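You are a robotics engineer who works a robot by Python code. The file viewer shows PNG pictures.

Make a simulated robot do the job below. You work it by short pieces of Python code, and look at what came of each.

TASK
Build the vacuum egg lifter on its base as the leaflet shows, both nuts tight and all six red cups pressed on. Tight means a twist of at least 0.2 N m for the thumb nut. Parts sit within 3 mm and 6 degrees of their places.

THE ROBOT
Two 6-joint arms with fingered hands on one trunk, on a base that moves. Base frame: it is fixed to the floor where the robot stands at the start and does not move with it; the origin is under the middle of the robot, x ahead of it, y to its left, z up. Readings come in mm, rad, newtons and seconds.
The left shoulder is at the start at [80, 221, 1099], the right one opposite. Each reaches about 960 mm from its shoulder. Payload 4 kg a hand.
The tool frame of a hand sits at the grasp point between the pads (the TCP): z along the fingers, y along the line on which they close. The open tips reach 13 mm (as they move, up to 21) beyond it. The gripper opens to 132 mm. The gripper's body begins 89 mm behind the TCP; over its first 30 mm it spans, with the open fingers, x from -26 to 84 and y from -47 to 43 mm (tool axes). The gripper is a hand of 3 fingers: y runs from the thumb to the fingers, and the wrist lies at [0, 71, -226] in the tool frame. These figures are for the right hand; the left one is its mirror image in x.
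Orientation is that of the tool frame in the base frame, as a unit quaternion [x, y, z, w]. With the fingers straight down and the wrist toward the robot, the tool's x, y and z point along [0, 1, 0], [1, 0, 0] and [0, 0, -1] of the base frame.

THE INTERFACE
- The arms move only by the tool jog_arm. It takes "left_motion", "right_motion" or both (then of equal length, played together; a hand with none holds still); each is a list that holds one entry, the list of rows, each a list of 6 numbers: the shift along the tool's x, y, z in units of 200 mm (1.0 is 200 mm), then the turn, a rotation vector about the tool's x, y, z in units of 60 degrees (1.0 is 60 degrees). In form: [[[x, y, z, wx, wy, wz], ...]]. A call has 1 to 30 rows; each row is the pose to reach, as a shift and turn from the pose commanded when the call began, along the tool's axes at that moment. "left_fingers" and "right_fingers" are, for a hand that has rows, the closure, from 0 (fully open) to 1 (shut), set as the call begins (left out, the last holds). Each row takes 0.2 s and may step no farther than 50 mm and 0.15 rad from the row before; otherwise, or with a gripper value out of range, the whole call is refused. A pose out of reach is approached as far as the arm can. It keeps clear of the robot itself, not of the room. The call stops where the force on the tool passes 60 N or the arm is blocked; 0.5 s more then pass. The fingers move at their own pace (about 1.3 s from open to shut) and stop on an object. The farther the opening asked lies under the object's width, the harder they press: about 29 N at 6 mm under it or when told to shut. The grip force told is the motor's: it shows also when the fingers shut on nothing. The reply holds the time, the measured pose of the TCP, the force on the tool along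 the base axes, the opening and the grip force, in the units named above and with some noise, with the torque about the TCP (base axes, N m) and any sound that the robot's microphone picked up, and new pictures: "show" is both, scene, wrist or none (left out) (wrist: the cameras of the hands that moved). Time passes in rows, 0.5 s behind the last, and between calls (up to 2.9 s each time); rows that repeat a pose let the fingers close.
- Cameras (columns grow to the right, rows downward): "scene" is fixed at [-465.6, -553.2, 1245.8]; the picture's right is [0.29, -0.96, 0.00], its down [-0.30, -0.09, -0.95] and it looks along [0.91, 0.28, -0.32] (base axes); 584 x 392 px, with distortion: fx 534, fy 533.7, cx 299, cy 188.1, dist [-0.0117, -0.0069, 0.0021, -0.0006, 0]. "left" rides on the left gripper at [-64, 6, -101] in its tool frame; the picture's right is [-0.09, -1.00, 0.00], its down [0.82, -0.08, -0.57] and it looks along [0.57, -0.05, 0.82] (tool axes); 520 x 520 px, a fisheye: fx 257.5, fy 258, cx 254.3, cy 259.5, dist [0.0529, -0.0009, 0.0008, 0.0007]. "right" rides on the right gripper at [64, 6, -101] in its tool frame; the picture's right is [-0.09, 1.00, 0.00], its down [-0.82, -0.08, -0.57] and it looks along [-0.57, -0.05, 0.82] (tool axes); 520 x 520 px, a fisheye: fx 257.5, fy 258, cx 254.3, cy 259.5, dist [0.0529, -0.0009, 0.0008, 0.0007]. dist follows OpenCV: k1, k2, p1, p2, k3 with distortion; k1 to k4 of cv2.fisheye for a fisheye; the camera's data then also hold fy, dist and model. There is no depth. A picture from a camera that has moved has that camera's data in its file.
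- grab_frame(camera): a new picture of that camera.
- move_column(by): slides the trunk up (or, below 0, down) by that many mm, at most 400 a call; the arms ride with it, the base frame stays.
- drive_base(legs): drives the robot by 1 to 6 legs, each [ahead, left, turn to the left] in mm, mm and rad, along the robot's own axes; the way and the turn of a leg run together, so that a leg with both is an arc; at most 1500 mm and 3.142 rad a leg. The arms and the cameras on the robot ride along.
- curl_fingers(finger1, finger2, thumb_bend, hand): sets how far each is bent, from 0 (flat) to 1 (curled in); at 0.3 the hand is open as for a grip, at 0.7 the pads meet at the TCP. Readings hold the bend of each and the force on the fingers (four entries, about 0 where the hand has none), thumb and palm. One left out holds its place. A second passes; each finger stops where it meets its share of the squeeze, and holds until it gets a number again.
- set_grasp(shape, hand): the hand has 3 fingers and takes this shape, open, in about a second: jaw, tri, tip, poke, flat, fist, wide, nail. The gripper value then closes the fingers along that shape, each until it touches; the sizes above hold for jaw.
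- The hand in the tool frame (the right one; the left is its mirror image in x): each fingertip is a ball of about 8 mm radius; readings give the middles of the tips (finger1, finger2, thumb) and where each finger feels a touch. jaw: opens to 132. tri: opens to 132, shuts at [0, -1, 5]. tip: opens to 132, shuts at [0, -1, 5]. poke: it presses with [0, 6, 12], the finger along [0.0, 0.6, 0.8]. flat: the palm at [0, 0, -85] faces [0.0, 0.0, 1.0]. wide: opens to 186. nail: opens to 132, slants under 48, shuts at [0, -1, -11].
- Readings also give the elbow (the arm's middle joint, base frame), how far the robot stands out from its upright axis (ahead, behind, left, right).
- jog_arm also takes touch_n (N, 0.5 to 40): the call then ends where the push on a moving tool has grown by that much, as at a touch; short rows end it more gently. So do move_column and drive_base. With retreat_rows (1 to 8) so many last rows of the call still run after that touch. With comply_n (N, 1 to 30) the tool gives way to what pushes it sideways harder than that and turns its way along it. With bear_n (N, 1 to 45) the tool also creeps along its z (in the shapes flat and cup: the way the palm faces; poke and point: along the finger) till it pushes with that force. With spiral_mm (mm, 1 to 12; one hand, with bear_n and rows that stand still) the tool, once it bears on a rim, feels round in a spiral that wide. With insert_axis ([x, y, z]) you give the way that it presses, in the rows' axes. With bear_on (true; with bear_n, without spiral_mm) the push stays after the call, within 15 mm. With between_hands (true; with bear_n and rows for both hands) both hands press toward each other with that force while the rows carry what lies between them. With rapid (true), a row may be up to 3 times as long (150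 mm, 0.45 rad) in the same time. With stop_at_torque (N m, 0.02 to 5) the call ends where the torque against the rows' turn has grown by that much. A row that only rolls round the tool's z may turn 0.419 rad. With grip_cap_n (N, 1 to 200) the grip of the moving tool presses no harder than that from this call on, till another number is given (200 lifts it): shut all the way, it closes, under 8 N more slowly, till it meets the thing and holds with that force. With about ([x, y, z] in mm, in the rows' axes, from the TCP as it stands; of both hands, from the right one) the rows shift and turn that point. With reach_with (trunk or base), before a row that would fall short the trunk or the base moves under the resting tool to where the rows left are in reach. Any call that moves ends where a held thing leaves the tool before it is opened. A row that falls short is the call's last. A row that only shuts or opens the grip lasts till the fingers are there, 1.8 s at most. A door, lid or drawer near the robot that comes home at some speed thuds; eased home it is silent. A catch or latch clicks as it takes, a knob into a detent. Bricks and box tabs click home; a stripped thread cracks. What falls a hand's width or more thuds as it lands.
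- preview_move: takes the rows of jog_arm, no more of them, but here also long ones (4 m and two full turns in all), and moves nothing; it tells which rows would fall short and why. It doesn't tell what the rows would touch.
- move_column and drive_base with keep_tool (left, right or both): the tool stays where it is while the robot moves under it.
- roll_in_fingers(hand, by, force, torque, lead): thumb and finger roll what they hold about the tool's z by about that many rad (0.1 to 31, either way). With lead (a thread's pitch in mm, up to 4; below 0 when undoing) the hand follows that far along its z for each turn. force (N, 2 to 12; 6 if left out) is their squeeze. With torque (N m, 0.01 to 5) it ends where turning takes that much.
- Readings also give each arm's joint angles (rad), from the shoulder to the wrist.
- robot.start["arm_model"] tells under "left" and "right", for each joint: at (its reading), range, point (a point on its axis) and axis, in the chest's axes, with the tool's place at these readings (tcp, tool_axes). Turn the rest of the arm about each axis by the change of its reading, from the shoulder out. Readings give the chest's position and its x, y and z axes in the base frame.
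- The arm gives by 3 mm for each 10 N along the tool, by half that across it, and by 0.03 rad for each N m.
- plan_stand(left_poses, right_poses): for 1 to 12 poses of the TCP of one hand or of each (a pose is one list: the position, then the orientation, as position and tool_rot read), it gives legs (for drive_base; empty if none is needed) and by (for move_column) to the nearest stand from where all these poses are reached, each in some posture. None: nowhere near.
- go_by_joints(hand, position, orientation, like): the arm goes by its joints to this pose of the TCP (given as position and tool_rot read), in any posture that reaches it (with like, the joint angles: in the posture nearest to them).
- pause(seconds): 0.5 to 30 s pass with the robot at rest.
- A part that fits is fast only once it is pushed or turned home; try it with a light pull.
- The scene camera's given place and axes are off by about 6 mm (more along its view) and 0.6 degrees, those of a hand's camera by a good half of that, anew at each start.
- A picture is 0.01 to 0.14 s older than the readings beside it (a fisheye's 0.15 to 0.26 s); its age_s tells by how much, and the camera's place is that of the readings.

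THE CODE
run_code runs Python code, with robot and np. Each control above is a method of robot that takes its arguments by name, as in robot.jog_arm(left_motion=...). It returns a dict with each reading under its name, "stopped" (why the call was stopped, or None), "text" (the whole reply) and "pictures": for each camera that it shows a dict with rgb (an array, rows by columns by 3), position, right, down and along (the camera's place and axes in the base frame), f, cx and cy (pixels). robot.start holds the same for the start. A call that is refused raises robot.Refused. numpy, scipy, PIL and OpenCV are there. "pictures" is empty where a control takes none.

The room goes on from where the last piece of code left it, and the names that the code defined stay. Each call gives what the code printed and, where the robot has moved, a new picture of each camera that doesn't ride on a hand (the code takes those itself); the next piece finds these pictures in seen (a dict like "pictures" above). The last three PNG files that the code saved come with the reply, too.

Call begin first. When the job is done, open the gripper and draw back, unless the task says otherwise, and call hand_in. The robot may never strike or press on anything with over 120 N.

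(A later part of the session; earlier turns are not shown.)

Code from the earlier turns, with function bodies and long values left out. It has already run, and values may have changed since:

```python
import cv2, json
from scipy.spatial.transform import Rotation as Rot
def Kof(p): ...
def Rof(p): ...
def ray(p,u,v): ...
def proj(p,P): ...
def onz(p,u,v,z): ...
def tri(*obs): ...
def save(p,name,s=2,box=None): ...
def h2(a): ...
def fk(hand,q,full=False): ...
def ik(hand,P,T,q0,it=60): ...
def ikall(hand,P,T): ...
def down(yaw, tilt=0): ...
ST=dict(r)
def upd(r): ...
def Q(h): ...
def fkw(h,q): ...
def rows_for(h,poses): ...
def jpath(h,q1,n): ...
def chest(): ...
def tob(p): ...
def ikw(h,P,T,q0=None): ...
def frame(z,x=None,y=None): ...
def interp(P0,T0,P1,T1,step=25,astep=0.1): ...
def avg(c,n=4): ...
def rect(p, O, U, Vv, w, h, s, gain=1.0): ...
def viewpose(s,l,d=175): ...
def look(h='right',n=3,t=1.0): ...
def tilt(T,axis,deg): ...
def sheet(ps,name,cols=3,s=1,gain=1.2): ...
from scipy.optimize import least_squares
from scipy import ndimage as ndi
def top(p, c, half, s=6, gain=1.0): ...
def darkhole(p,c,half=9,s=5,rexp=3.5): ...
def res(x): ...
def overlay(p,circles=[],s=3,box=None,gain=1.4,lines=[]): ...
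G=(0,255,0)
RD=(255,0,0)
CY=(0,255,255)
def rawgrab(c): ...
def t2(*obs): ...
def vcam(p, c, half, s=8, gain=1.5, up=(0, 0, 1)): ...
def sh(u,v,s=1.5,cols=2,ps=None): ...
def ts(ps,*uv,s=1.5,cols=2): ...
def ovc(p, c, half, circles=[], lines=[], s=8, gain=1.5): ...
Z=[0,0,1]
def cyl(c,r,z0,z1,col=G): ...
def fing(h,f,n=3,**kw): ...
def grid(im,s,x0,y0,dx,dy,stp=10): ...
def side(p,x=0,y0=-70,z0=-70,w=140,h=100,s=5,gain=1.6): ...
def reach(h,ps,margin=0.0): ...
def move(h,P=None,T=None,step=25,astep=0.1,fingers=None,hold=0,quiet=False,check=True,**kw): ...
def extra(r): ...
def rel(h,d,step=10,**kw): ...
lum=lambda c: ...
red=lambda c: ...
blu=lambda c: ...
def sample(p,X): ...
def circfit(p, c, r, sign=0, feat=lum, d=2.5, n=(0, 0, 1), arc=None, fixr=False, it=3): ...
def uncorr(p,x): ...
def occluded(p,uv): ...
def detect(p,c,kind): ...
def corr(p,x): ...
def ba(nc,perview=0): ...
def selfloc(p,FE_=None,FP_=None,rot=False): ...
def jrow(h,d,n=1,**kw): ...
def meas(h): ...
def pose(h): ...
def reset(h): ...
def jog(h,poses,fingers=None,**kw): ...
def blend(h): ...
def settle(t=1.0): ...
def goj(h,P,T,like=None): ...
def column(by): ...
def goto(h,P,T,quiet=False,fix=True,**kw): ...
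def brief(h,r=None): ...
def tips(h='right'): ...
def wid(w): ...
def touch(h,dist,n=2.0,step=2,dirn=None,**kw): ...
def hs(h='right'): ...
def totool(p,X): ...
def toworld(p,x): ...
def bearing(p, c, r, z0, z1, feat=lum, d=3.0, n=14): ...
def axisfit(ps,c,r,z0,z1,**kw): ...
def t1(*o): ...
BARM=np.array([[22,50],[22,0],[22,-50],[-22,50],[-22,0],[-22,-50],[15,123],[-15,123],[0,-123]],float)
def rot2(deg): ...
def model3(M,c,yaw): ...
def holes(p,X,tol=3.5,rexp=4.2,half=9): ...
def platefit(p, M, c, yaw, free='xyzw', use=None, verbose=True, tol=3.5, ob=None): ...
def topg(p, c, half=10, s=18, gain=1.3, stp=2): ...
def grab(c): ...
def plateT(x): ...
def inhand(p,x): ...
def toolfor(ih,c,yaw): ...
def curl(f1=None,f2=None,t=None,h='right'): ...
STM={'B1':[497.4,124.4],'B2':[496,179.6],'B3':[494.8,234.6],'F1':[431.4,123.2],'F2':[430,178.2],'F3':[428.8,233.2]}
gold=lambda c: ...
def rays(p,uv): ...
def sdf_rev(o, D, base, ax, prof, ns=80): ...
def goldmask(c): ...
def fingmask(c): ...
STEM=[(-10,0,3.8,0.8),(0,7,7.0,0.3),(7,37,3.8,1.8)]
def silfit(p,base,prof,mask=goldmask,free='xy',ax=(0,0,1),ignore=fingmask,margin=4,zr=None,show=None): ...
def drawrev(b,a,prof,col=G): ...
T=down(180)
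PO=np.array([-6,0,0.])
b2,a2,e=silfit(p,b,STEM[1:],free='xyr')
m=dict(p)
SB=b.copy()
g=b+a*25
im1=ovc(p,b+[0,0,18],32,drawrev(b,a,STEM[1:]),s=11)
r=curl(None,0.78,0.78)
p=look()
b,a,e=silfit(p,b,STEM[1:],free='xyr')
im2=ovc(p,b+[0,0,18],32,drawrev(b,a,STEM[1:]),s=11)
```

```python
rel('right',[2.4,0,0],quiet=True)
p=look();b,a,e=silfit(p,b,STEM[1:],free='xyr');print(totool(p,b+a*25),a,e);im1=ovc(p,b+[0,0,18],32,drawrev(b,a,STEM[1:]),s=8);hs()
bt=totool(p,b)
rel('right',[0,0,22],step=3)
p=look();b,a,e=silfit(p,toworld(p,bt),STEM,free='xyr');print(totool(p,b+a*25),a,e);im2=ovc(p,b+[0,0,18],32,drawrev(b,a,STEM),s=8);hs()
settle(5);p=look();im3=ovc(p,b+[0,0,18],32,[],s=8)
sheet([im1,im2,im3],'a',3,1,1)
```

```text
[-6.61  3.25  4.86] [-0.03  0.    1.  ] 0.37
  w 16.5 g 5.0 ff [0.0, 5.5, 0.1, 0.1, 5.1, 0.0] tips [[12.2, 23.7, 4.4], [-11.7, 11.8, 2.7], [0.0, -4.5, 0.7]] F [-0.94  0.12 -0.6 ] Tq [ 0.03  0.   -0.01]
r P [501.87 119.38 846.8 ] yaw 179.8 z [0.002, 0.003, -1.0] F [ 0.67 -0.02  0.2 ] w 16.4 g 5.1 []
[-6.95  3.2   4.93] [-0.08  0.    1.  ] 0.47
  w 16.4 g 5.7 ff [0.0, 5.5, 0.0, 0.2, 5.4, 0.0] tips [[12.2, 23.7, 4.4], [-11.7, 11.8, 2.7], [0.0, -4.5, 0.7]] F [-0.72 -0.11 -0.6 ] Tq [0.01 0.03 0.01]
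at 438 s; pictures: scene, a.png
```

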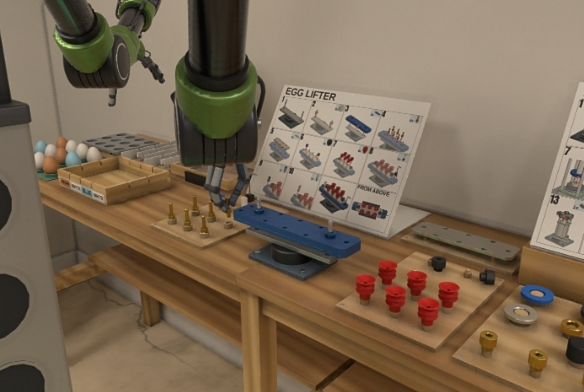

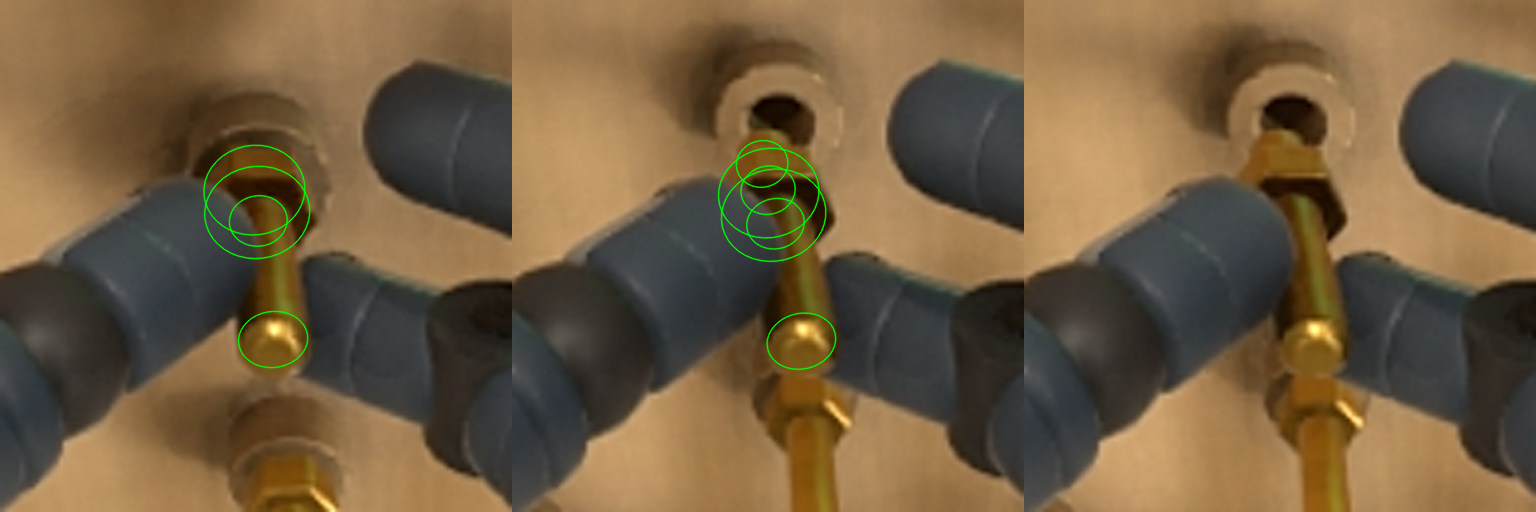

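```python
rel('right',[0,0,60],step=15,quiet=True);pw=look(t=0.5)
BC=np.array([487.8,-73.5,853.4]);BY=1.3
HX=model3(BARM,BC,BY);print(HX)
move('right',[505,60,935],T,step=15,quiet=True)
goto('right',np.r_[HX[2,:2],935]-T@PO,T,step=15,quiet=True)
goto('right',np.r_[HX[2,:2]-[12,0],915]-T@PO,T)
p=look(t=0.5)
sheet([ovc(q,toworld(q,[-7,2,18]),32,[],s=11,gain=1.8) for q in (pw,p)],'a',2,1,1)
x=platefit(p,BARM,BC,BY,'xyzw')
save(p,'b',1.5)
```

```text
[[ 508.66  -23.01  853.4 ]
 [ 509.79  -73.    853.4 ]
 [ 510.93 -122.99  853.4 ]
 [ 464.67  -24.01  853.4 ]
 [ 465.81  -74.    853.4 ]
 [ 466.94 -123.99  853.4 ]
 [ 500.01   49.81  853.4 ]
 [ 470.01   49.13  853.4 ]
 [ 490.59 -196.47  853.4 ]]
r P [ 499.59 -129.39  916.6 ] yaw 179.8 z [0.0, 0.0, -1.0] F [ 0.76  0.02 -0.8 ] w 16.4 g 5.6 
fit [487.79 -73.5  853.32   1.29   0.     0.  ] [0, 2, 3, 6, 7, 8] rms 0.08
at 447 s; pictures: scene, a.png, b.png
```

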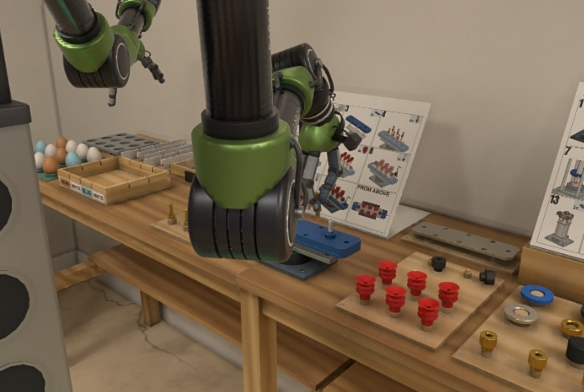

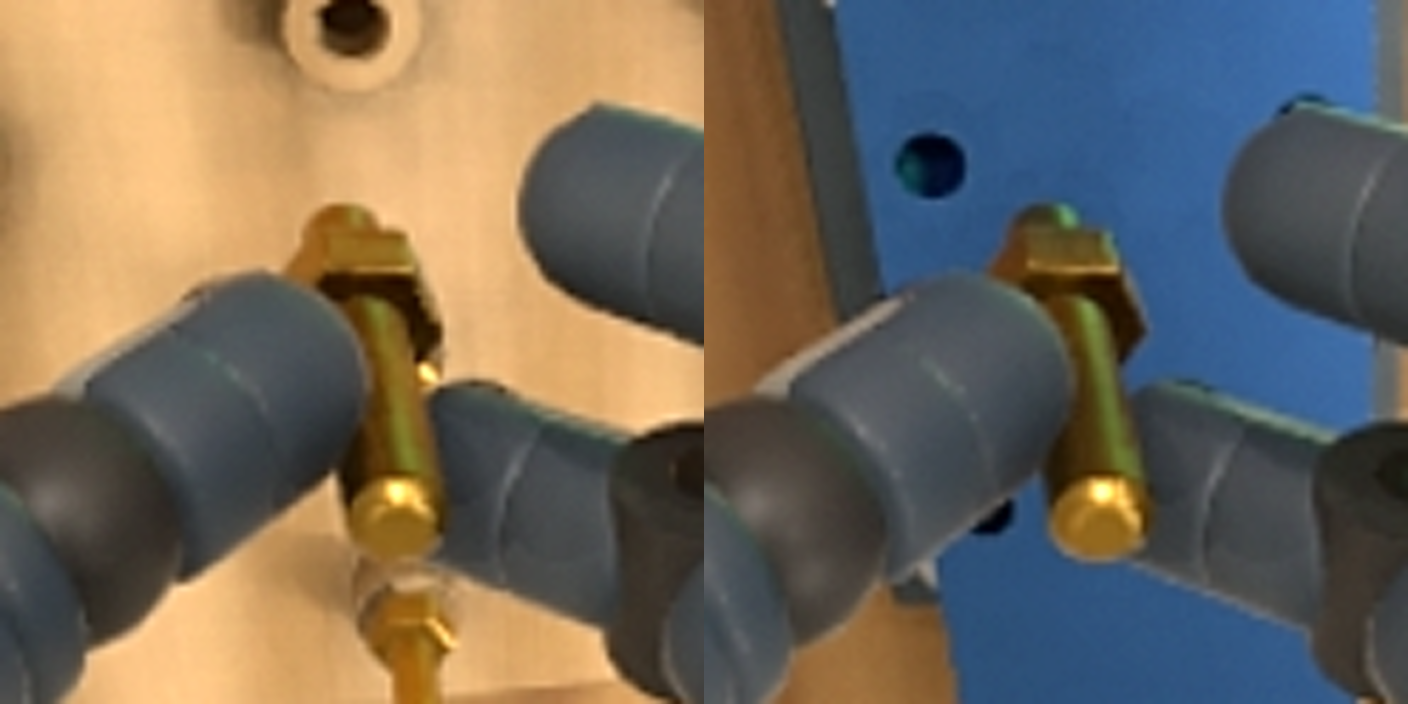

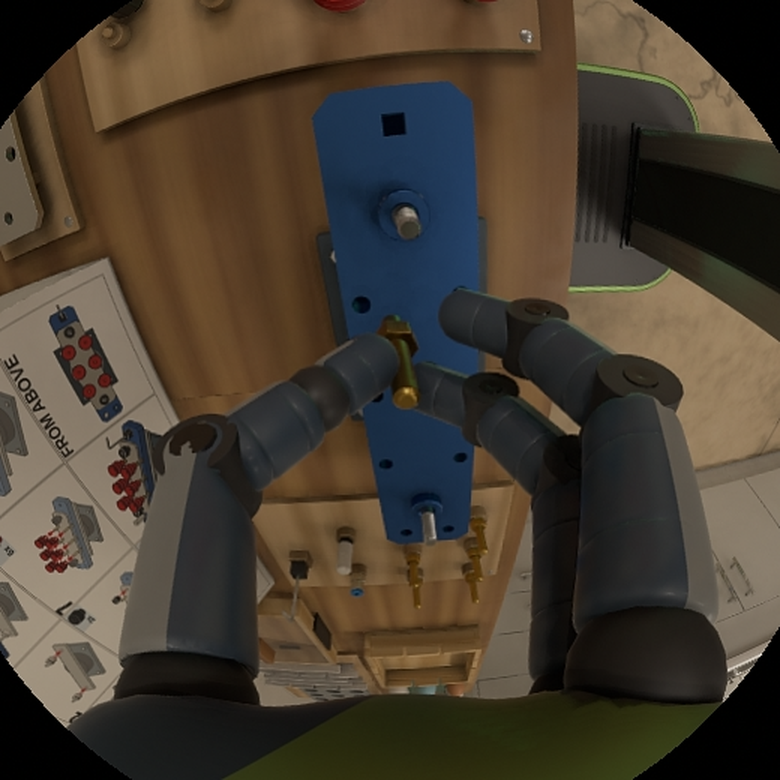

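```python
def sdf_rev(o,D,base,ax,prof,ns=80,spin=0.):
    t0=(base+ax*np.mean([prof[0][0],prof[-1][1]])-o)@D.T
    L=(prof[-1][1]-prof[0][0])*0.55+max(q[2] for q in prof)+2
    t=t0[:,None]+np.linspace(-L,L,ns)[None,:]
    X=(o-base)[None,None,:]+t[...,None]*D[:,None,:];z=X@ax
    e1=np.array([1.,0,0])-ax*ax[0];e1/=np.linalg.norm(e1);e2=np.cross(ax,e1);u=X@e1;v=X@e2;rho=np.hypot(u,v);best=1e9
    for q in prof:
        z0,z1,r,ro=q[:4];rr=rho
        if len(q)>4:
            n=q[4];rr=np.max([abs(u*np.cos(spin+k*2*np.pi/n)+v*np.sin(spin+k*2*np.pi/n)) for k in range(n//2)],0)
        a=rr-(r-ro);b=abs(z-(z0+z1)/2)-((z1-z0)/2-ro)
        best=np.minimum(best,np.hypot(np.maximum(a,0),np.maximum(b,0))+np.minimum(np.maximum(a,b),0)-ro)
    return best.min(1)
def silfit(p,base,prof,mask=goldmask,free='xy',ax=(0,0,1),ignore=fingmask,margin=3.5,zr=None,spin=np.pi/2,ign=None):
    base=np.array(base,float);ax=np.array(ax,float);o=p['position']
    u,v=proj(p,base+ax*np.mean([prof[0][0],prof[-1][1]]))[0];R=80
    U,V=np.meshgrid(np.arange(max(0,int(u)-R),min(520,int(u)+R)),np.arange(max(0,int(v)-R),min(520,int(v)+R)))
    uv=np.c_[U.ravel(),V.ravel()];D=rays(p,uv);d=sdf_rev(o,D,base,ax,prof,40,spin);k=(d<margin)&(d>-margin)
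    if zr is not None: k&=sdf_rev(o,D,base,ax,[(zr[0],zr[1],zr[2],0)],40)<margin
    col=p['rgb'][uv[:,1],uv[:,0]]
    if ign is not None: k&=~ign[uv[:,1],uv[:,0]]
    elif ignore is not None: k&=~ndi.binary_dilation(ignore(p['rgb']),iterations=1)[uv[:,1],uv[:,0]]
    D=D[k];m=mask(col[k]);keys='xyzrtsLH';idx=[keys.index(c) for c in free];x=np.zeros(8)
    def par(y):
        z=x.copy();z[idx]=y;a=ax+[z[3]/30,z[4]/30,0];pr=[list(q) for q in prof];pr[0][0]-=z[6];pr[-1][1]+=z[7]
        return base+z[:3],a/np.linalg.norm(a),pr,80,spin+z[5]/7
    for sg in (0.8,0.2):
        f=lambda y:np.r_[1/(1+np.exp(np.clip(sdf_rev(o,D,*par(y))/sg,-30,30)))-m,y*0.03]
        def jac(y):
            f0=f(y);return np.array([(f(y+0.05*e)-f0)/0.05 for e in np.eye(len(y))]).T
        s=least_squares(f,x[idx],jac=jac,loss='soft_l1',f_scale=0.4,max_nfev=12);x[idx]=s.x
    b,a,pr,_,sp=par(s.x);silfit.last=(pr,sp);return b,a,round(float(np.sqrt((s.fun**2).mean())),2)
def drawrev(b,a,prof,col=G): return [(b+a*z,q[2],a,col) for q in prof for z in (q[0]+q[3],q[1]-q[3])]
def notblue(c):
    c=c.astype(float);return np.clip(0.5+(c[...,0]+0.3*c[...,1]-c[...,2])/60,0,1)
FM=ndi.binary_dilation(fingmask(pw['rgb']),iterations=1)
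STEM=[(-12,0,3.8,0.8),(0,7,6.5,0.2,6),(7,38,3.9,1.8)]
for fr in ('xyrts','xyrtsL','xyrtsLH'):
    b,a,e=silfit(p,toworld(p,[-7,1,29.3]),STEM,notblue,fr,ax=(-0.08,0,1),ign=FM);print(fr,totool(p,b),np.degrees(a[:2]),e,silfit.last)
    if fr=='xyrtsL': bb,aa,pr=b,a,silfit.last[0]
m=dict(p);m['rgb']=(np.stack([notblue(p['rgb']),notblue(p['rgb']),FM],-1)*180).astype(np.uint8)
sheet([ovc(q,b+[0,0,14],28,drawrev(bb,aa,pr),s=12) for q in (p,m)],'a',2,1,1)
```

```text
xyrts [-5.81  2.15 29.3 ] [-3.41  1.85] 0.14 ([[np.float64(-12.0), 0, 3.8, 0.8], [0, 7, 6.5, 0.2, 6], [7, np.float64(38.0), 3.9, 1.8]], np.float64(1.3898388298085305))
xyrtsL [-5.13  2.07 29.3 ] [-3.56  3.13] 0.14 ([[np.float64(-9.557185535433751), 0, 3.8, 0.8], [0, 7, 6.5, 0.2, 6], [7, np.float64(38.0), 3.9, 1.8]], np.float64(1.3425581101161717))
xyrtsLH [-5.38  2.08 29.3 ] [-3.01 -2.92] 0.13 ([[np.float64(-12.29222493464586), 0, 3.8, 0.8], [0, 7, 6.5, 0.2, 6], [7, np.float64(42.566909378549184), 3.9, 1.8]], np.float64(1.3413268131478808))
at 447 s; pictures: a.png
```

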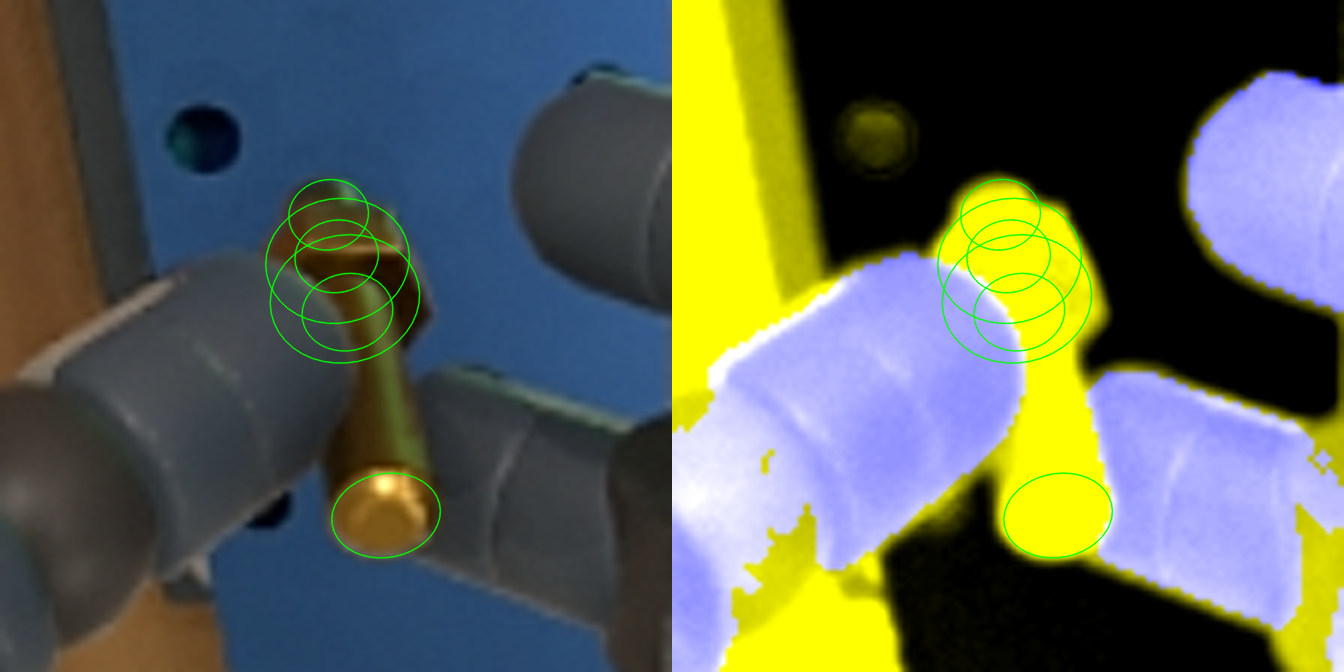

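```python
STEM=[(-10.5,0,3.8,0.8),(0,7,6.7,0.2,6),(7,38,3.9,1.8)]
def align(a,to=(0,0,1)):
    a=np.array(a,float)/np.linalg.norm(a);v=np.cross(a,to);s=np.linalg.norm(v)
    return np.eye(3) if s<1e-9 else Rot.from_rotvec(v/s*np.arctan2(s,a@np.array(to,float))).as_matrix()
b,a,e=silfit(p,toworld(p,[-6,2,29.3]),STEM,notblue,'xyrts',ax=(-0.06,0.04,1),ign=FM);print(totool(p,b),np.degrees(a[:2]),e)
bt=totool(p,b);at=p['pose'][1].T@a;tipt=bt-10.5*at
TS=align(down(180)@at)@down(180)
def barob(p,X,skip=()):
    return [q for q in holes(p,X,3.5) if q[0] not in skip]
def barfix(p,skip=(),free='xyz'):
    # bar centre as seen in this picture, from holes with a clean blue surround
    X=model3(BARM,BC,BY);ob=[]
    for i,uv in holes(p,X,3.5):
        if i in skip: continue
        t=np.linspace(0,2*np.pi,16,endpoint=False);ring=sample(p,(X[i]+6.3*np.c_[np.cos(t),np.sin(t),0*t]*(1.25 if i==8 else 1))[None])[0]
        if np.mean(ring[:,2]>1.5*ring[:,0])>0.9: ob.append((i,uv))
    if len(ob)<3: free='xy'
    return platefit(p,BARM,BC,BY,free,ob=ob)
goto('right',HX[2]+[0,0,5]-TS@tipt,TS)
p=look(t=0.5);x=barfix(p);H=model3(BARM,x[:3],x[3])[2];print(toworld(p,tipt)-H)
save(ovc(p,toworld(p,bt)+[0,0,10],30,drawrev(toworld(p,bt),p['pose'][1]@at,STEM)+[(H,4.2,Z,RD)],s=14),'a',1)
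```

```text
[-5.46  1.98 29.3 ] [-3.7  2.5] 0.12
r P [ 515.22 -132.14  897.1 ] yaw 180.4 z [-0.062, 0.048, -0.997] F [-0.48  0.33  0.2 ] w 16.4 g 5.1 
fit [487.83 -73.2  851.89   1.3    0.     0.  ] [0, 3, 6, 8] rms 0.11
[-0.29 -2.    6.52]
at 450 s; pictures: scene, a.png
```

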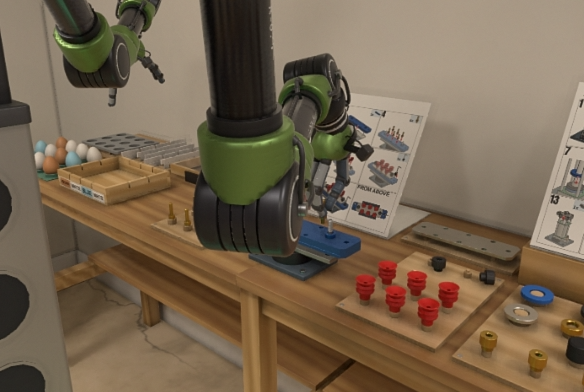

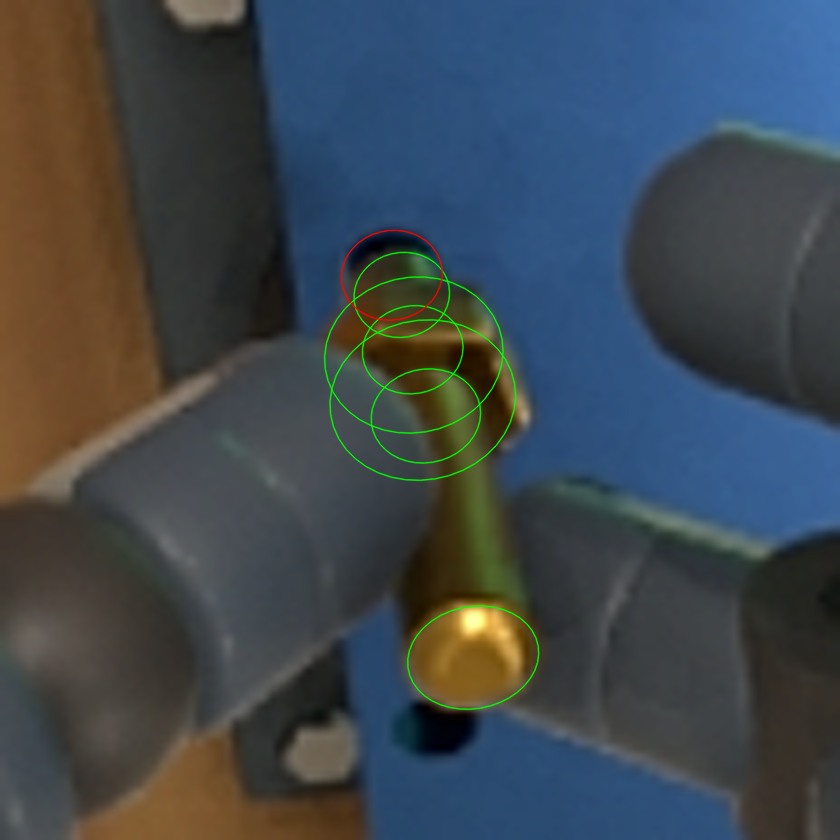

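```python
def servo(tipt,idx,gap,tol=0.45,n=4,skip=None):
    for k in range(n):
        p=look(t=0.8,n=2);x=barfix(p,skip=(idx,) if skip is None else skip);H=model3(BARM,x[:3],x[3])[idx];d=H+[0,0,gap]-toworld(p,tipt);print('  need',d)
        if np.linalg.norm(d[:2])<tol and abs(d[2])<1.5: break
        if k<n-1: rel('right',d*[0.85,0.85,0.85],quiet=True)
    return p,H
p,H=servo(tipt,2,3)
im1=ovc(p,toworld(p,bt)+[0,0,10],30,[(H,4.2,Z,RD)],s=11)
r=touch('right',8,2,0.7);hs()
p=look(t=0.5);x=barfix(p,skip=(2,));H=model3(BARM,x[:3],x[3])[2];print(toworld(p,tipt)-H)
sheet([im1,ovc(p,toworld(p,bt)+[0,0,10],30,drawrev(toworld(p,bt),p['pose'][1]@at,STEM[1:])+[(H,4.2,Z,RD)],s=11)],'a',2,1,1)
```

```text
fit [487.86 -73.2  851.9    1.3    0.     0.  ] [0, 3, 6, 8] rms 0.13
  need [ 0.29  1.98 -3.51]
fit [487.87 -72.78 852.96   1.3    0.     0.  ] [0, 3, 6, 8] rms 0.10
  need [0.09 0.33 0.35]
r P [ 516.07 -128.76  886.5 ] yaw 180.4 z [-0.062, 0.048, -0.997] F [ 0.13 -0.05 -1.2 ] w 16.4 g 5.2 []
  w 16.4 g 5.2 ff [0.1, 5.3, 0.0, 0.1, 5.3, 0.0] tips [[12.2, 23.7, 4.4], [-11.7, 11.8, 2.7], [0.0, -4.5, 0.7]] F [ 0.13 -0.05 -1.2 ] Tq [ 0.02 -0.01  0.  ]
fit [487.85 -73.27 853.35   1.3    0.     0.  ] [0, 1, 3, 6, 8] rms 0.06
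[ 0.3   2.04 -5.25]
at 455 s; pictures: scene, a.png
```

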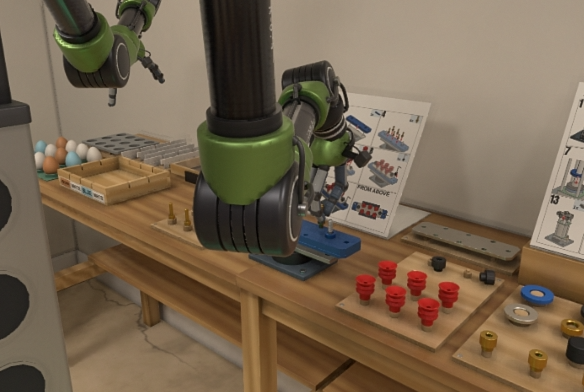

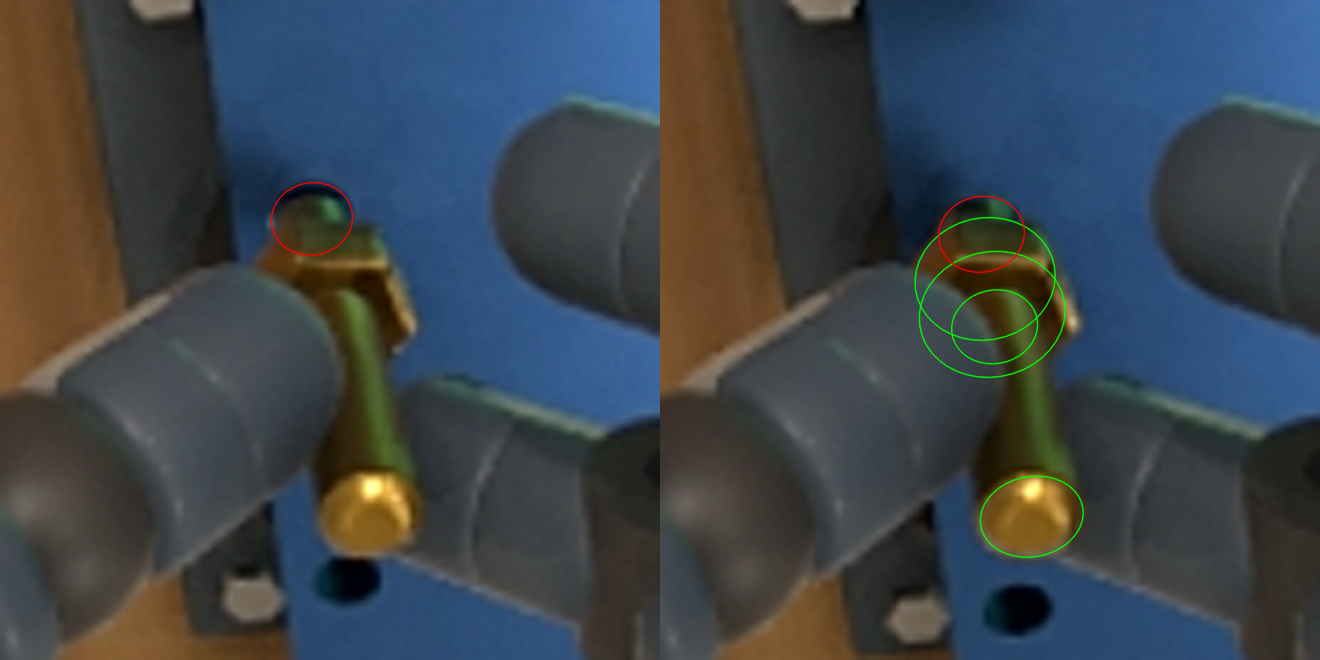

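```python
r=touch('right',8,2.5,0.7,dirn=[0,-0.12,-1]);hs()
p=look(t=0.5);x=barfix(p,skip=(2,));H=model3(BARM,x[:3],x[3])[2];print(toworld(p,bt)-H)
im1=ovc(p,toworld(p,bt)+[0,0,10],30,[(H,4.2,Z,RD)],s=11)
if (toworld(p,bt)-H)[2]<2.5:
    curl(None,0.645,0.655);rel('right',[0,0,30],step=5,quiet=True)
    p=look();x=barfix(p,skip=(2,));H=model3(BARM,x[:3],x[3])[2]
    sheet([im1,ovc(p,H+[0,0,18],30,drawrev(H,np.array([0,0,1.]),STEM[1:]),s=11)],'a',2,1,1)
else: save(im1,'a',1)
```

```text
r P [ 513.7  -128.88  879.1 ] yaw 180.4 z [-0.062, 0.048, -0.997] F [-0.82 -0.6   0.2 ] w 16.3 g 5.6 []
  w 16.3 g 5.6 ff [0.1, 5.4, 0.1, 0.0, 5.4, 0.0] tips [[12.2, 23.7, 4.4], [-11.7, 11.8, 2.7], [0.0, -4.5, 0.7]] F [-0.82 -0.6   0.2 ] Tq [-0.01 -0.   -0.02]
fit [487.27 -73.78 853.24   1.3    0.     0.  ] [0, 1, 3, 6, 8] rms 0.05
[-0.16  1.81 -2.97]
fit [488.04 -73.23 852.84   1.3    0.     0.  ] [0, 1, 3, 6, 8] rms 0.12
at 462 s; pictures: scene, a.png
```

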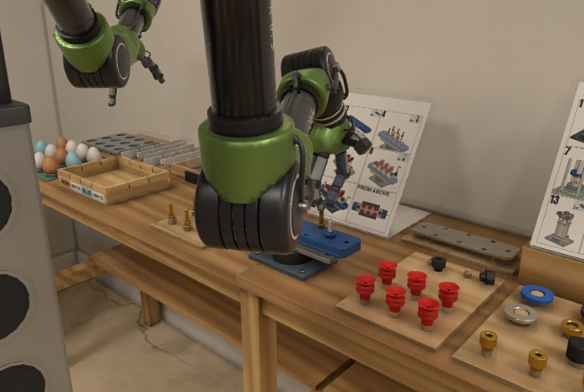

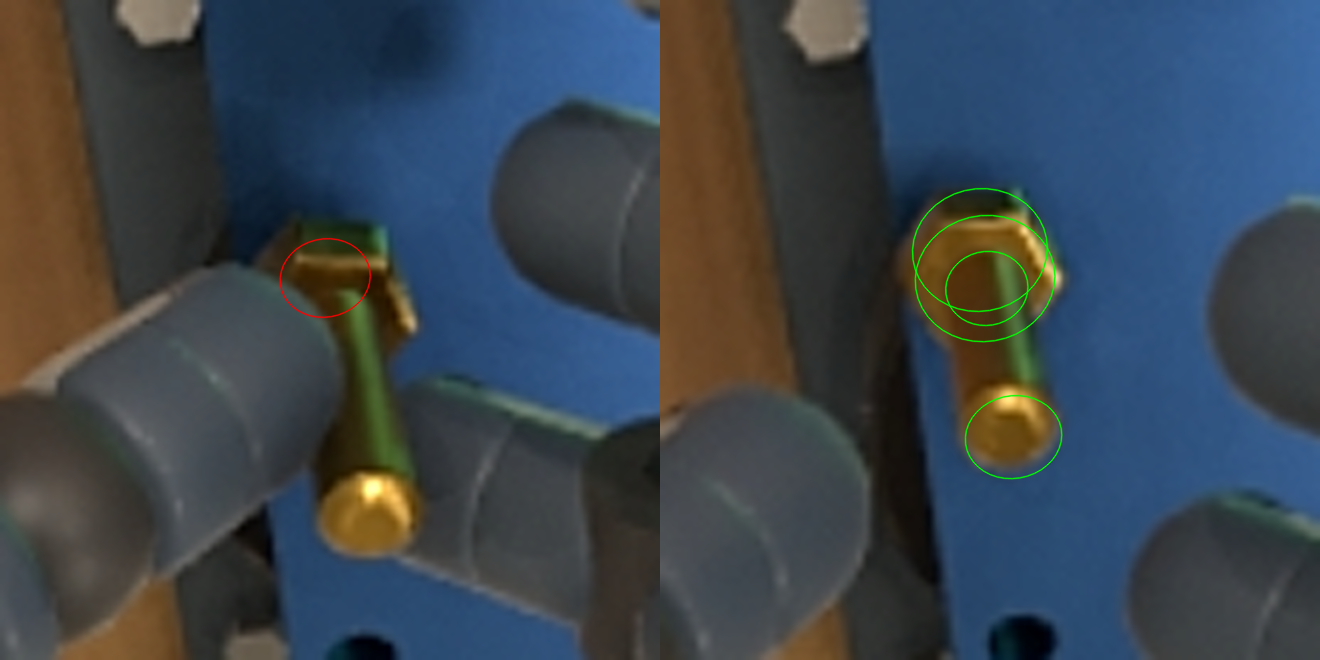

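```python
def bluegold(c):
    c=c.astype(float);return np.clip(0.5+(c[...,0]+0.3*c[...,1]-c[...,2]+8)/70,0,1)
wood=np.zeros((520,520),bool)
def offbar(p,c=None,yaw=None,m=0.8):
    U,V=np.meshgrid(np.arange(520),np.arange(520));D=rays(p,np.c_[U.ravel(),V.ravel()]);c=BC if c is None else c
    with np.errstate(all='ignore'): X=p['position']+D*((c[2]-p['position'][2])/D[:,2])[:,None]
    Y=(X-c)@rot2(BY);return ((abs(Y[:,0])>29.3-m)|(abs(Y[:,1])>137-m)|(D[:,2]>0)).reshape(520,520)
ig=offbar(p,x[:3])
for rr in (3.7,3.9):
  for hx in (6.5,7):
    pr=[(0,7,hx,0.2,6),(7,36,rr,1.8)]
    b,a,e=silfit(p,H,pr,notblue,'xysH',ign=ig);print(rr,hx,b-H,e,silfit.last)
def topring(p,c): return circfit(p,c,2.2,0,d=1.2)
save(ovc(p,H+[0,0,18],24,drawrev(b,a,silfit.last[0]),s=20),'a',1)
```

```text
3.7 6.5 [0.38 0.14 0.  ] 0.15 ([[np.float64(0.0), 7, 6.5, 0.2, 6], [7, np.float64(36.87524137241033), 3.7, 1.8]], np.float64(1.475848401554867))
3.7 7 [0.38 0.52 0.  ] 0.11 ([[np.float64(0.0), 7, 7, 0.2, 6], [7, np.float64(36.24142655336118), 3.7, 1.8]], np.float64(1.5032198693050591))
3.9 6.5 [0.38 0.21 0.  ] 0.14 ([[np.float64(0.0), 7, 6.5, 0.2, 6], [7, np.float64(36.319197262349306), 3.9, 1.8]], np.float64(1.4686149643478792))
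3.9 7 [0.38 0.52 0.  ] 0.09 ([[np.float64(0.0), 7, 7, 0.2, 6], [7, np.float64(35.880386959724014), 3.9, 1.8]], np.float64(1.4924882780988997))
at 462 s; pictures: a.png
```

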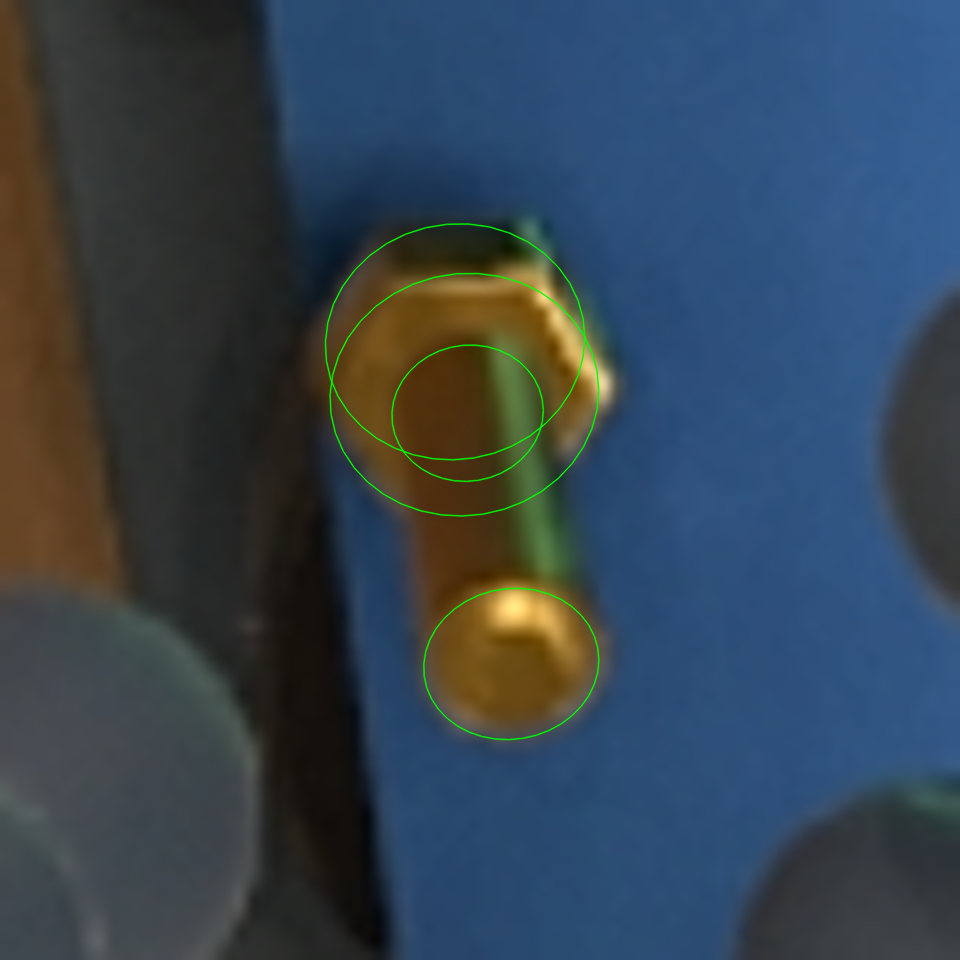

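```python
STEM=[(-10.5,0,3.8,0.8),(0,8,7,0.2,6),(8,36,3.95,1.8)]
class Halt(Exception): pass
def need(c,msg):
    if not c: raise Halt(msg)
TD=down(180)
def pickstem(k):
    c=np.r_[STM[k],798];P,_=pose('right')
    move('right',[P[0],P[1],max(P[2],930)],TD,quiet=True)
    move('right',np.r_[c[:2],930]-TD@PO,TD,quiet=True);curl(0.6,0.65,0.66)
    goto('right',np.r_[c[:2],857]-TD@PO,TD,quiet=True,step=15,fix=False)
    p=look(t=0.5,n=2);b,a,e=silfit(p,c,STEM[1:],zr=(16,36,4));print('stem at',b,e);need(np.linalg.norm(b-c)<4,'stem off')
    r=move('right',np.r_[b[:2],825.5]-TD@[-6,1.3,0],TD,step=4,touch_n=2.5,quiet=True);need(not r['stopped'],'touch on way down')
    for i in range(2):
        p=look(n=2);b,a,e=silfit(p,b,STEM[1:],zr=(16,36,4));d=totool(p,b)-[-6.2,1.5,27.5];print('  off',d,e)
        if abs(d[0])<0.8 and abs(d[1])<1.2: break
        rel('right',TD@(d*[1,1,0]),quiet=True)
    zt=totool(p,b)[2]-1.2
    curl(None,0.78,0.78);hs();need(min(ST['right_finger forces'][1],ST['right_finger forces'][4])>3,'no pinch')
    rel('right',[1.5,0,0],quiet=True)
    r=rel('right',[0,0,18],step=3,quiet=True);need(not r['stopped'],'lift stopped')
    rel('right',[0,0,92],step=15,quiet=True);pw=look(t=0.5,n=2);hs()
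    need(min(ST['right_finger forces'][1],ST['right_finger forces'][4])>3,'lost')
    return zt,pw
def measurestem(zt,pw,at_):
    FM=ndi.binary_dilation(fingmask(pw['rgb']),iterations=1)
    goto('right',at_,TD,step=18,quiet=True,fix=False);p=look(t=0.5)
    b,a,e=silfit(p,toworld(p,[-6.5,2,zt]),STEM,notblue,'xyrts',ax=(-0.06,0.04,1),ign=FM|offbar(p,m=1.5));print('in hand',totool(p,b),np.degrees(a[:2]),e)
    return totool(p,b),p['pose'][1].T@a,ovc(p,b+[0,0,14],26,drawrev(b,a,STEM),s=10)
zt,pw=pickstem('B2')
bt,at,im=measurestem(zt,pw,[487,-55,932]);save(im,'a',1)
```

```text
stem at [496.62 178.81 798.  ] 0.2
  off [-1.67  0.44 -0.65] 0.2
  off [ 0.73  0.73 -1.38] 0.19
  w 16.4 g 5.7 ff [0.0, 5.4, 0.1, 0.1, 5.3, 0.1] tips [[12.2, 23.7, 4.4], [-11.6, 12.1, 4.2], [0.7, -5.0, 1.2]] F [-0.18 -0.08  0.1 ] Tq [ 0.04  0.01 -0.01]
  w 16.4 g 5.3 ff [0.0, 5.4, 0.0, 0.0, 5.4, 0.1] tips [[12.2, 23.7, 4.4], [-11.6, 12.1, 4.2], [-0.1, -4.0, 0.3]] F [-0.53  0.19  0.1 ] Tq [0. 0. 0.]
in hand [-4.19  1.64 24.93] [-6.47  5.45] 0.3
at 485 s; pictures: scene, a.png
```

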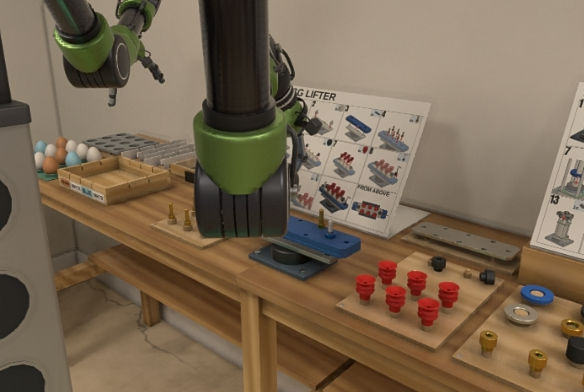

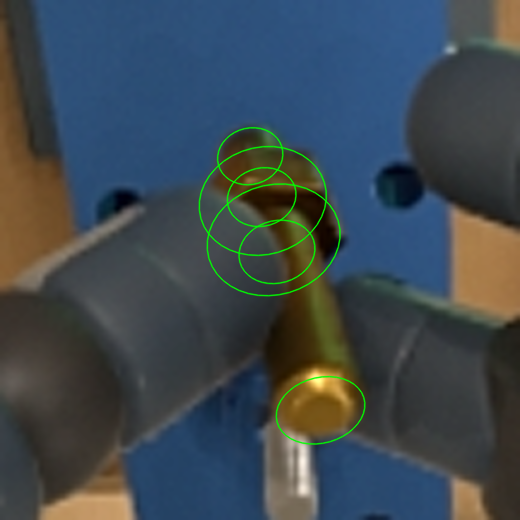

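```python
bt,at,im=measurestem(zt,pw,[488,-105,925]);save(im,'a',1.5);hs()
```

```text
in hand [-4.13  1.64 24.93] [-6.68  4.14] 0.13
  w 16.3 g 5.5 ff [0.0, 5.4, 0.0, 0.0, 5.5, 0.0] tips [[12.2, 23.7, 4.4], [-11.6, 12.1, 4.2], [-0.1, -4.0, 0.3]] F [0.54 0.25 1.  ] Tq [0.   0.01 0.01]
at 488 s; pictures: scene, a.png
```

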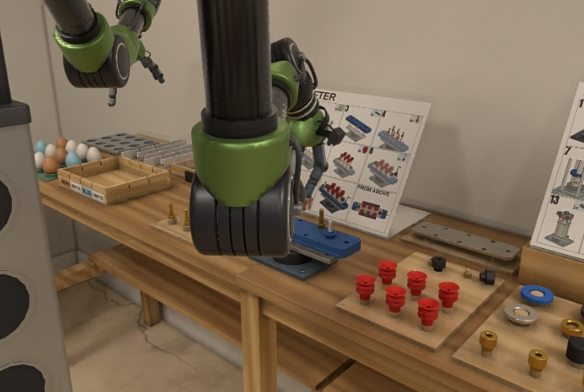

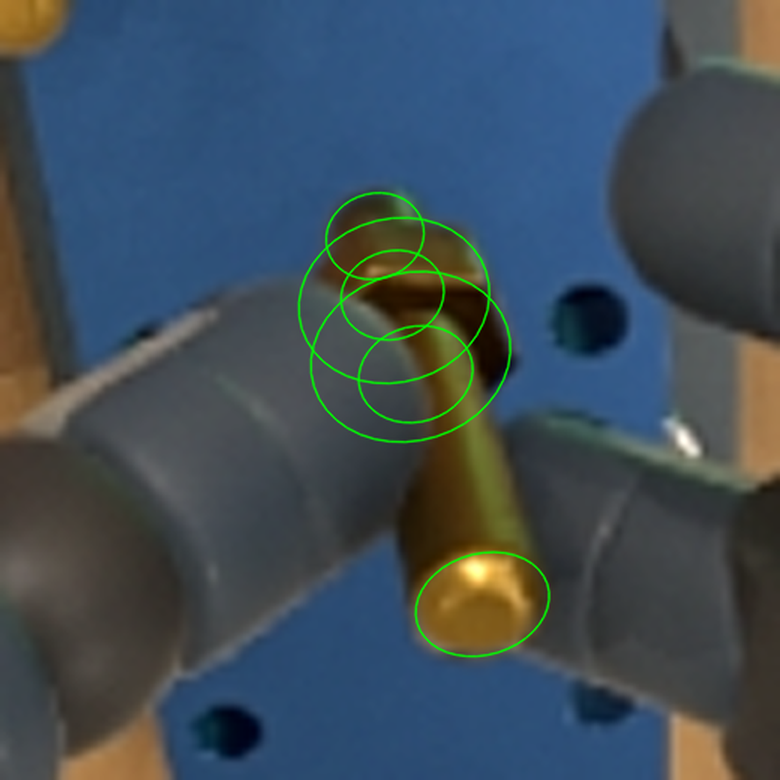

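```python
def placestem(idx,bt,at,done,L=10.5,prof=STEM,rel_=(None,0.64,0.685),up=45):
    tipt=bt-L*at;TS=align(TD@at)@TD
    goto('right',HX[idx]+[0,0,42]-TS@tipt,TS,quiet=True,fix=False)
    goto('right',HX[idx]+[0,0,5]-TS@tipt,TS,quiet=True,step=10,fix=False)
    sk=tuple(done)+(idx,)
    p,H=servo(tipt,idx,2.5,skip=sk);ims=[ovc(p,H+[0,0,16],30,[(H,4.2,Z,RD)],s=8)]
    r=touch('right',7,2,0.7)
    p=look(t=0.5,n=2);x=barfix(p,skip=sk);H=model3(BARM,x[:3],x[3])[idx];d=toworld(p,bt)-H;print('  base-hole',d)
    ims.append(ovc(p,H+[0,0,16],30,drawrev(toworld(p,bt),p['pose'][1]@at,prof[1:])+[(H,4.2,Z,RD)],s=8))
    sheet(ims,'a',3,1,1);need(not r['stopped'],'touched early')
    return ims,d,sk
def finishstem(idx,bt,ims,d,sk,prof=STEM,rel_=(None,0.64,0.685),up=45):
    D=np.array([-0.5*d[0],-0.5*d[1],-(d[2]+1.5)]);n=np.linalg.norm(D)
    r=touch('right',n,2.5,0.7,dirn=D/n)
    p=look(t=0.5,n=2);x=barfix(p,skip=sk);H=model3(BARM,x[:3],x[3])[idx];d=toworld(p,bt)-H;print('  base-hole',d)
    need(d[2]<3,'not down')
    curl(*rel_);r=rel('right',[0,0,up],step=5,quiet=True);hs()
    p=look();x=barfix(p,skip=sk);H=model3(BARM,x[:3],x[3])[idx]
    ims.append(ovc(p,H+[0,0,16],30,drawrev(H,np.array([0,0,1.]),prof[1:]),s=8));sheet(ims,'a',3,1,1)
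o=placestem(1,bt,at,[2])
```

```text
fit [487.76 -73.35 853.4    1.3    0.     0.  ] [5, 6] rms 0.32
  need [-0.48 -0.22 -2.15]
fit [487.55 -73.6  853.4    1.3    0.     0.  ] [5, 6] rms 0.21
  need [ 0.25  0.2  -0.04]
r P [515.35 -78.23 884.1 ] yaw 179.9 z [-0.115, 0.072, -0.991] F [-0.5  -0.12 -0.3 ] w 16.3 g 5.8 []
fit [487.76 -73.54 853.29   1.3    0.     0.  ] [0, 5, 6] rms 0.09
  base-hole [-0.12  0.57  6.44]
at 497 s; pictures: scene, a.png
```

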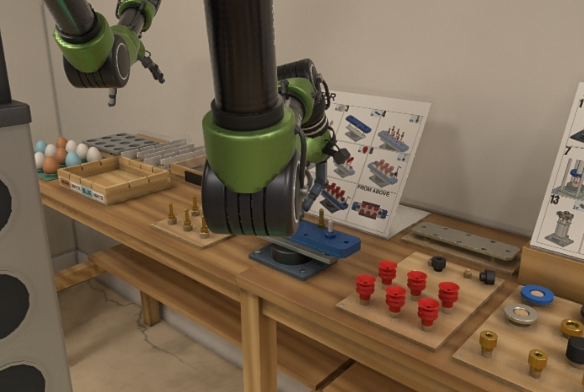

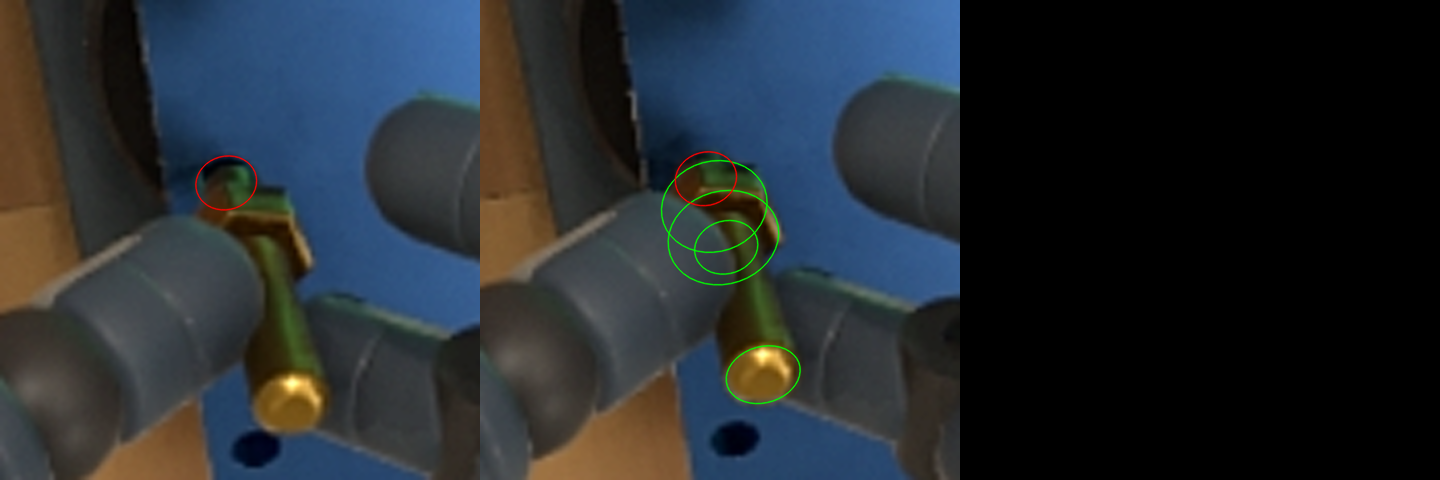

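```python
finishstem(1,bt,*o)
import shutil;shutil.copy('a.png','b.png')
def pickstem(k,y=-2.0):
    c=np.r_[STM[k],798];P,_=pose('right')
    move('right',[P[0],P[1],max(P[2],930)],TD,quiet=True)
    move('right',np.r_[c[:2],930]-TD@PO,TD,quiet=True);curl(0.6,0.66,0.645)
    goto('right',np.r_[c[:2],857]-TD@[-6,y,0],TD,quiet=True,step=15,fix=False)
    p=look(t=0.5,n=2);b,a,e=silfit(p,c,STEM[1:],zr=(16,36,4));print('stem at',b,e);need(np.linalg.norm(b-c)<4,'stem off')
    r=move('right',np.r_[b[:2],825.5]-TD@[-6,y,0],TD,step=4,touch_n=2.5,quiet=True);need(not r['stopped'],'touch on way down')
    for i in range(2):
        p=look(n=2);b,a,e=silfit(p,b,STEM[1:],zr=(16,36,4));d=totool(p,b)-[-6.2,y,27.5];print('  off',d,e)
        if abs(d[0])<0.9 and abs(d[1])<1.2: break
        rel('right',TD@(d*[.7,.7,0]),quiet=True)
    zt=totool(p,b)[2]-1.0
    curl(None,0.78,0.78);hs();need(min(ST['right_finger forces'][1],ST['right_finger forces'][4])>3,'no pinch')
    rel('right',[1.0,0,0],quiet=True)
    r=rel('right',[0,0,18],step=3,quiet=True);need(not r['stopped'],'lift stopped')
    rel('right',[0,0,92],step=15,quiet=True);pw=look(t=0.5,n=2);hs()
    need(min(ST['right_finger forces'][1],ST['right_finger forces'][4])>3,'lost')
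    return zt,pw
zt,pw=pickstem('B3')
move('right',[484,-105,945],TD,quiet=True)
bt,at,im=measurestem(zt,pw,[484,-105,932]);save(im,'a',1)
```

```text
r P [515.16 -78.54 876.9 ] yaw 179.9 z [-0.115, 0.072, -0.991] F [-0.25  0.54  1.3 ] w 16.4 g 5.5 []
fit [487.93 -73.44 853.41   1.3    0.     0.  ] [0, 5, 6] rms 0.13
  base-hole [ 0.26 -0.01 -1.03]
  w 23.6 g 0.1 ff [0.0, 0.0, 0.1, 0.0, 0.1, 0.1] tips [[12.2, 23.7, 4.4], [-12.1, 18.1, 4.3], [0.2, -13.1, 4.1]] F [ 0.31  0.04 -0.1 ] Tq [ 0.04 -0.02  0.02]
fit [487.77 -72.87 853.58   1.3    0.     0.  ] [0, 4, 5, 6] rms 0.06
stem at [496.39 233.51 798.  ] 0.19
Traceback (most recent call last):
  File "code75", line 22, in <module>
    zt,pw=pickstem('B3')
          ~~~~~~~~^^^^^^
  File "code75", line 10, in pickstem
    r=move('right',np.r_[b[:2],825.5]-TD@[-6,y,0],TD,step=4,touch_n=2.5,quiet=True);need(not r['stopped'],'touch on way down')
  File "code28", line 15, in move
    if not ok: raise Exception('out of reach at row %d of %d q=%s'%(i,len(ps),q))
               ^^^^^^^^^^^^^^^^^^^^^^^^^^^^^^^^^^^^^^^^^^^^^^^^^^^^^^^^^^^^^^^^^^
Exception: out of reach at row 5 of 8 q=[-1.09  0.96  0.    0.21 -0.77 -0.96 -1.65]
at 514 s; pictures: scene, a.png, b.png
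```

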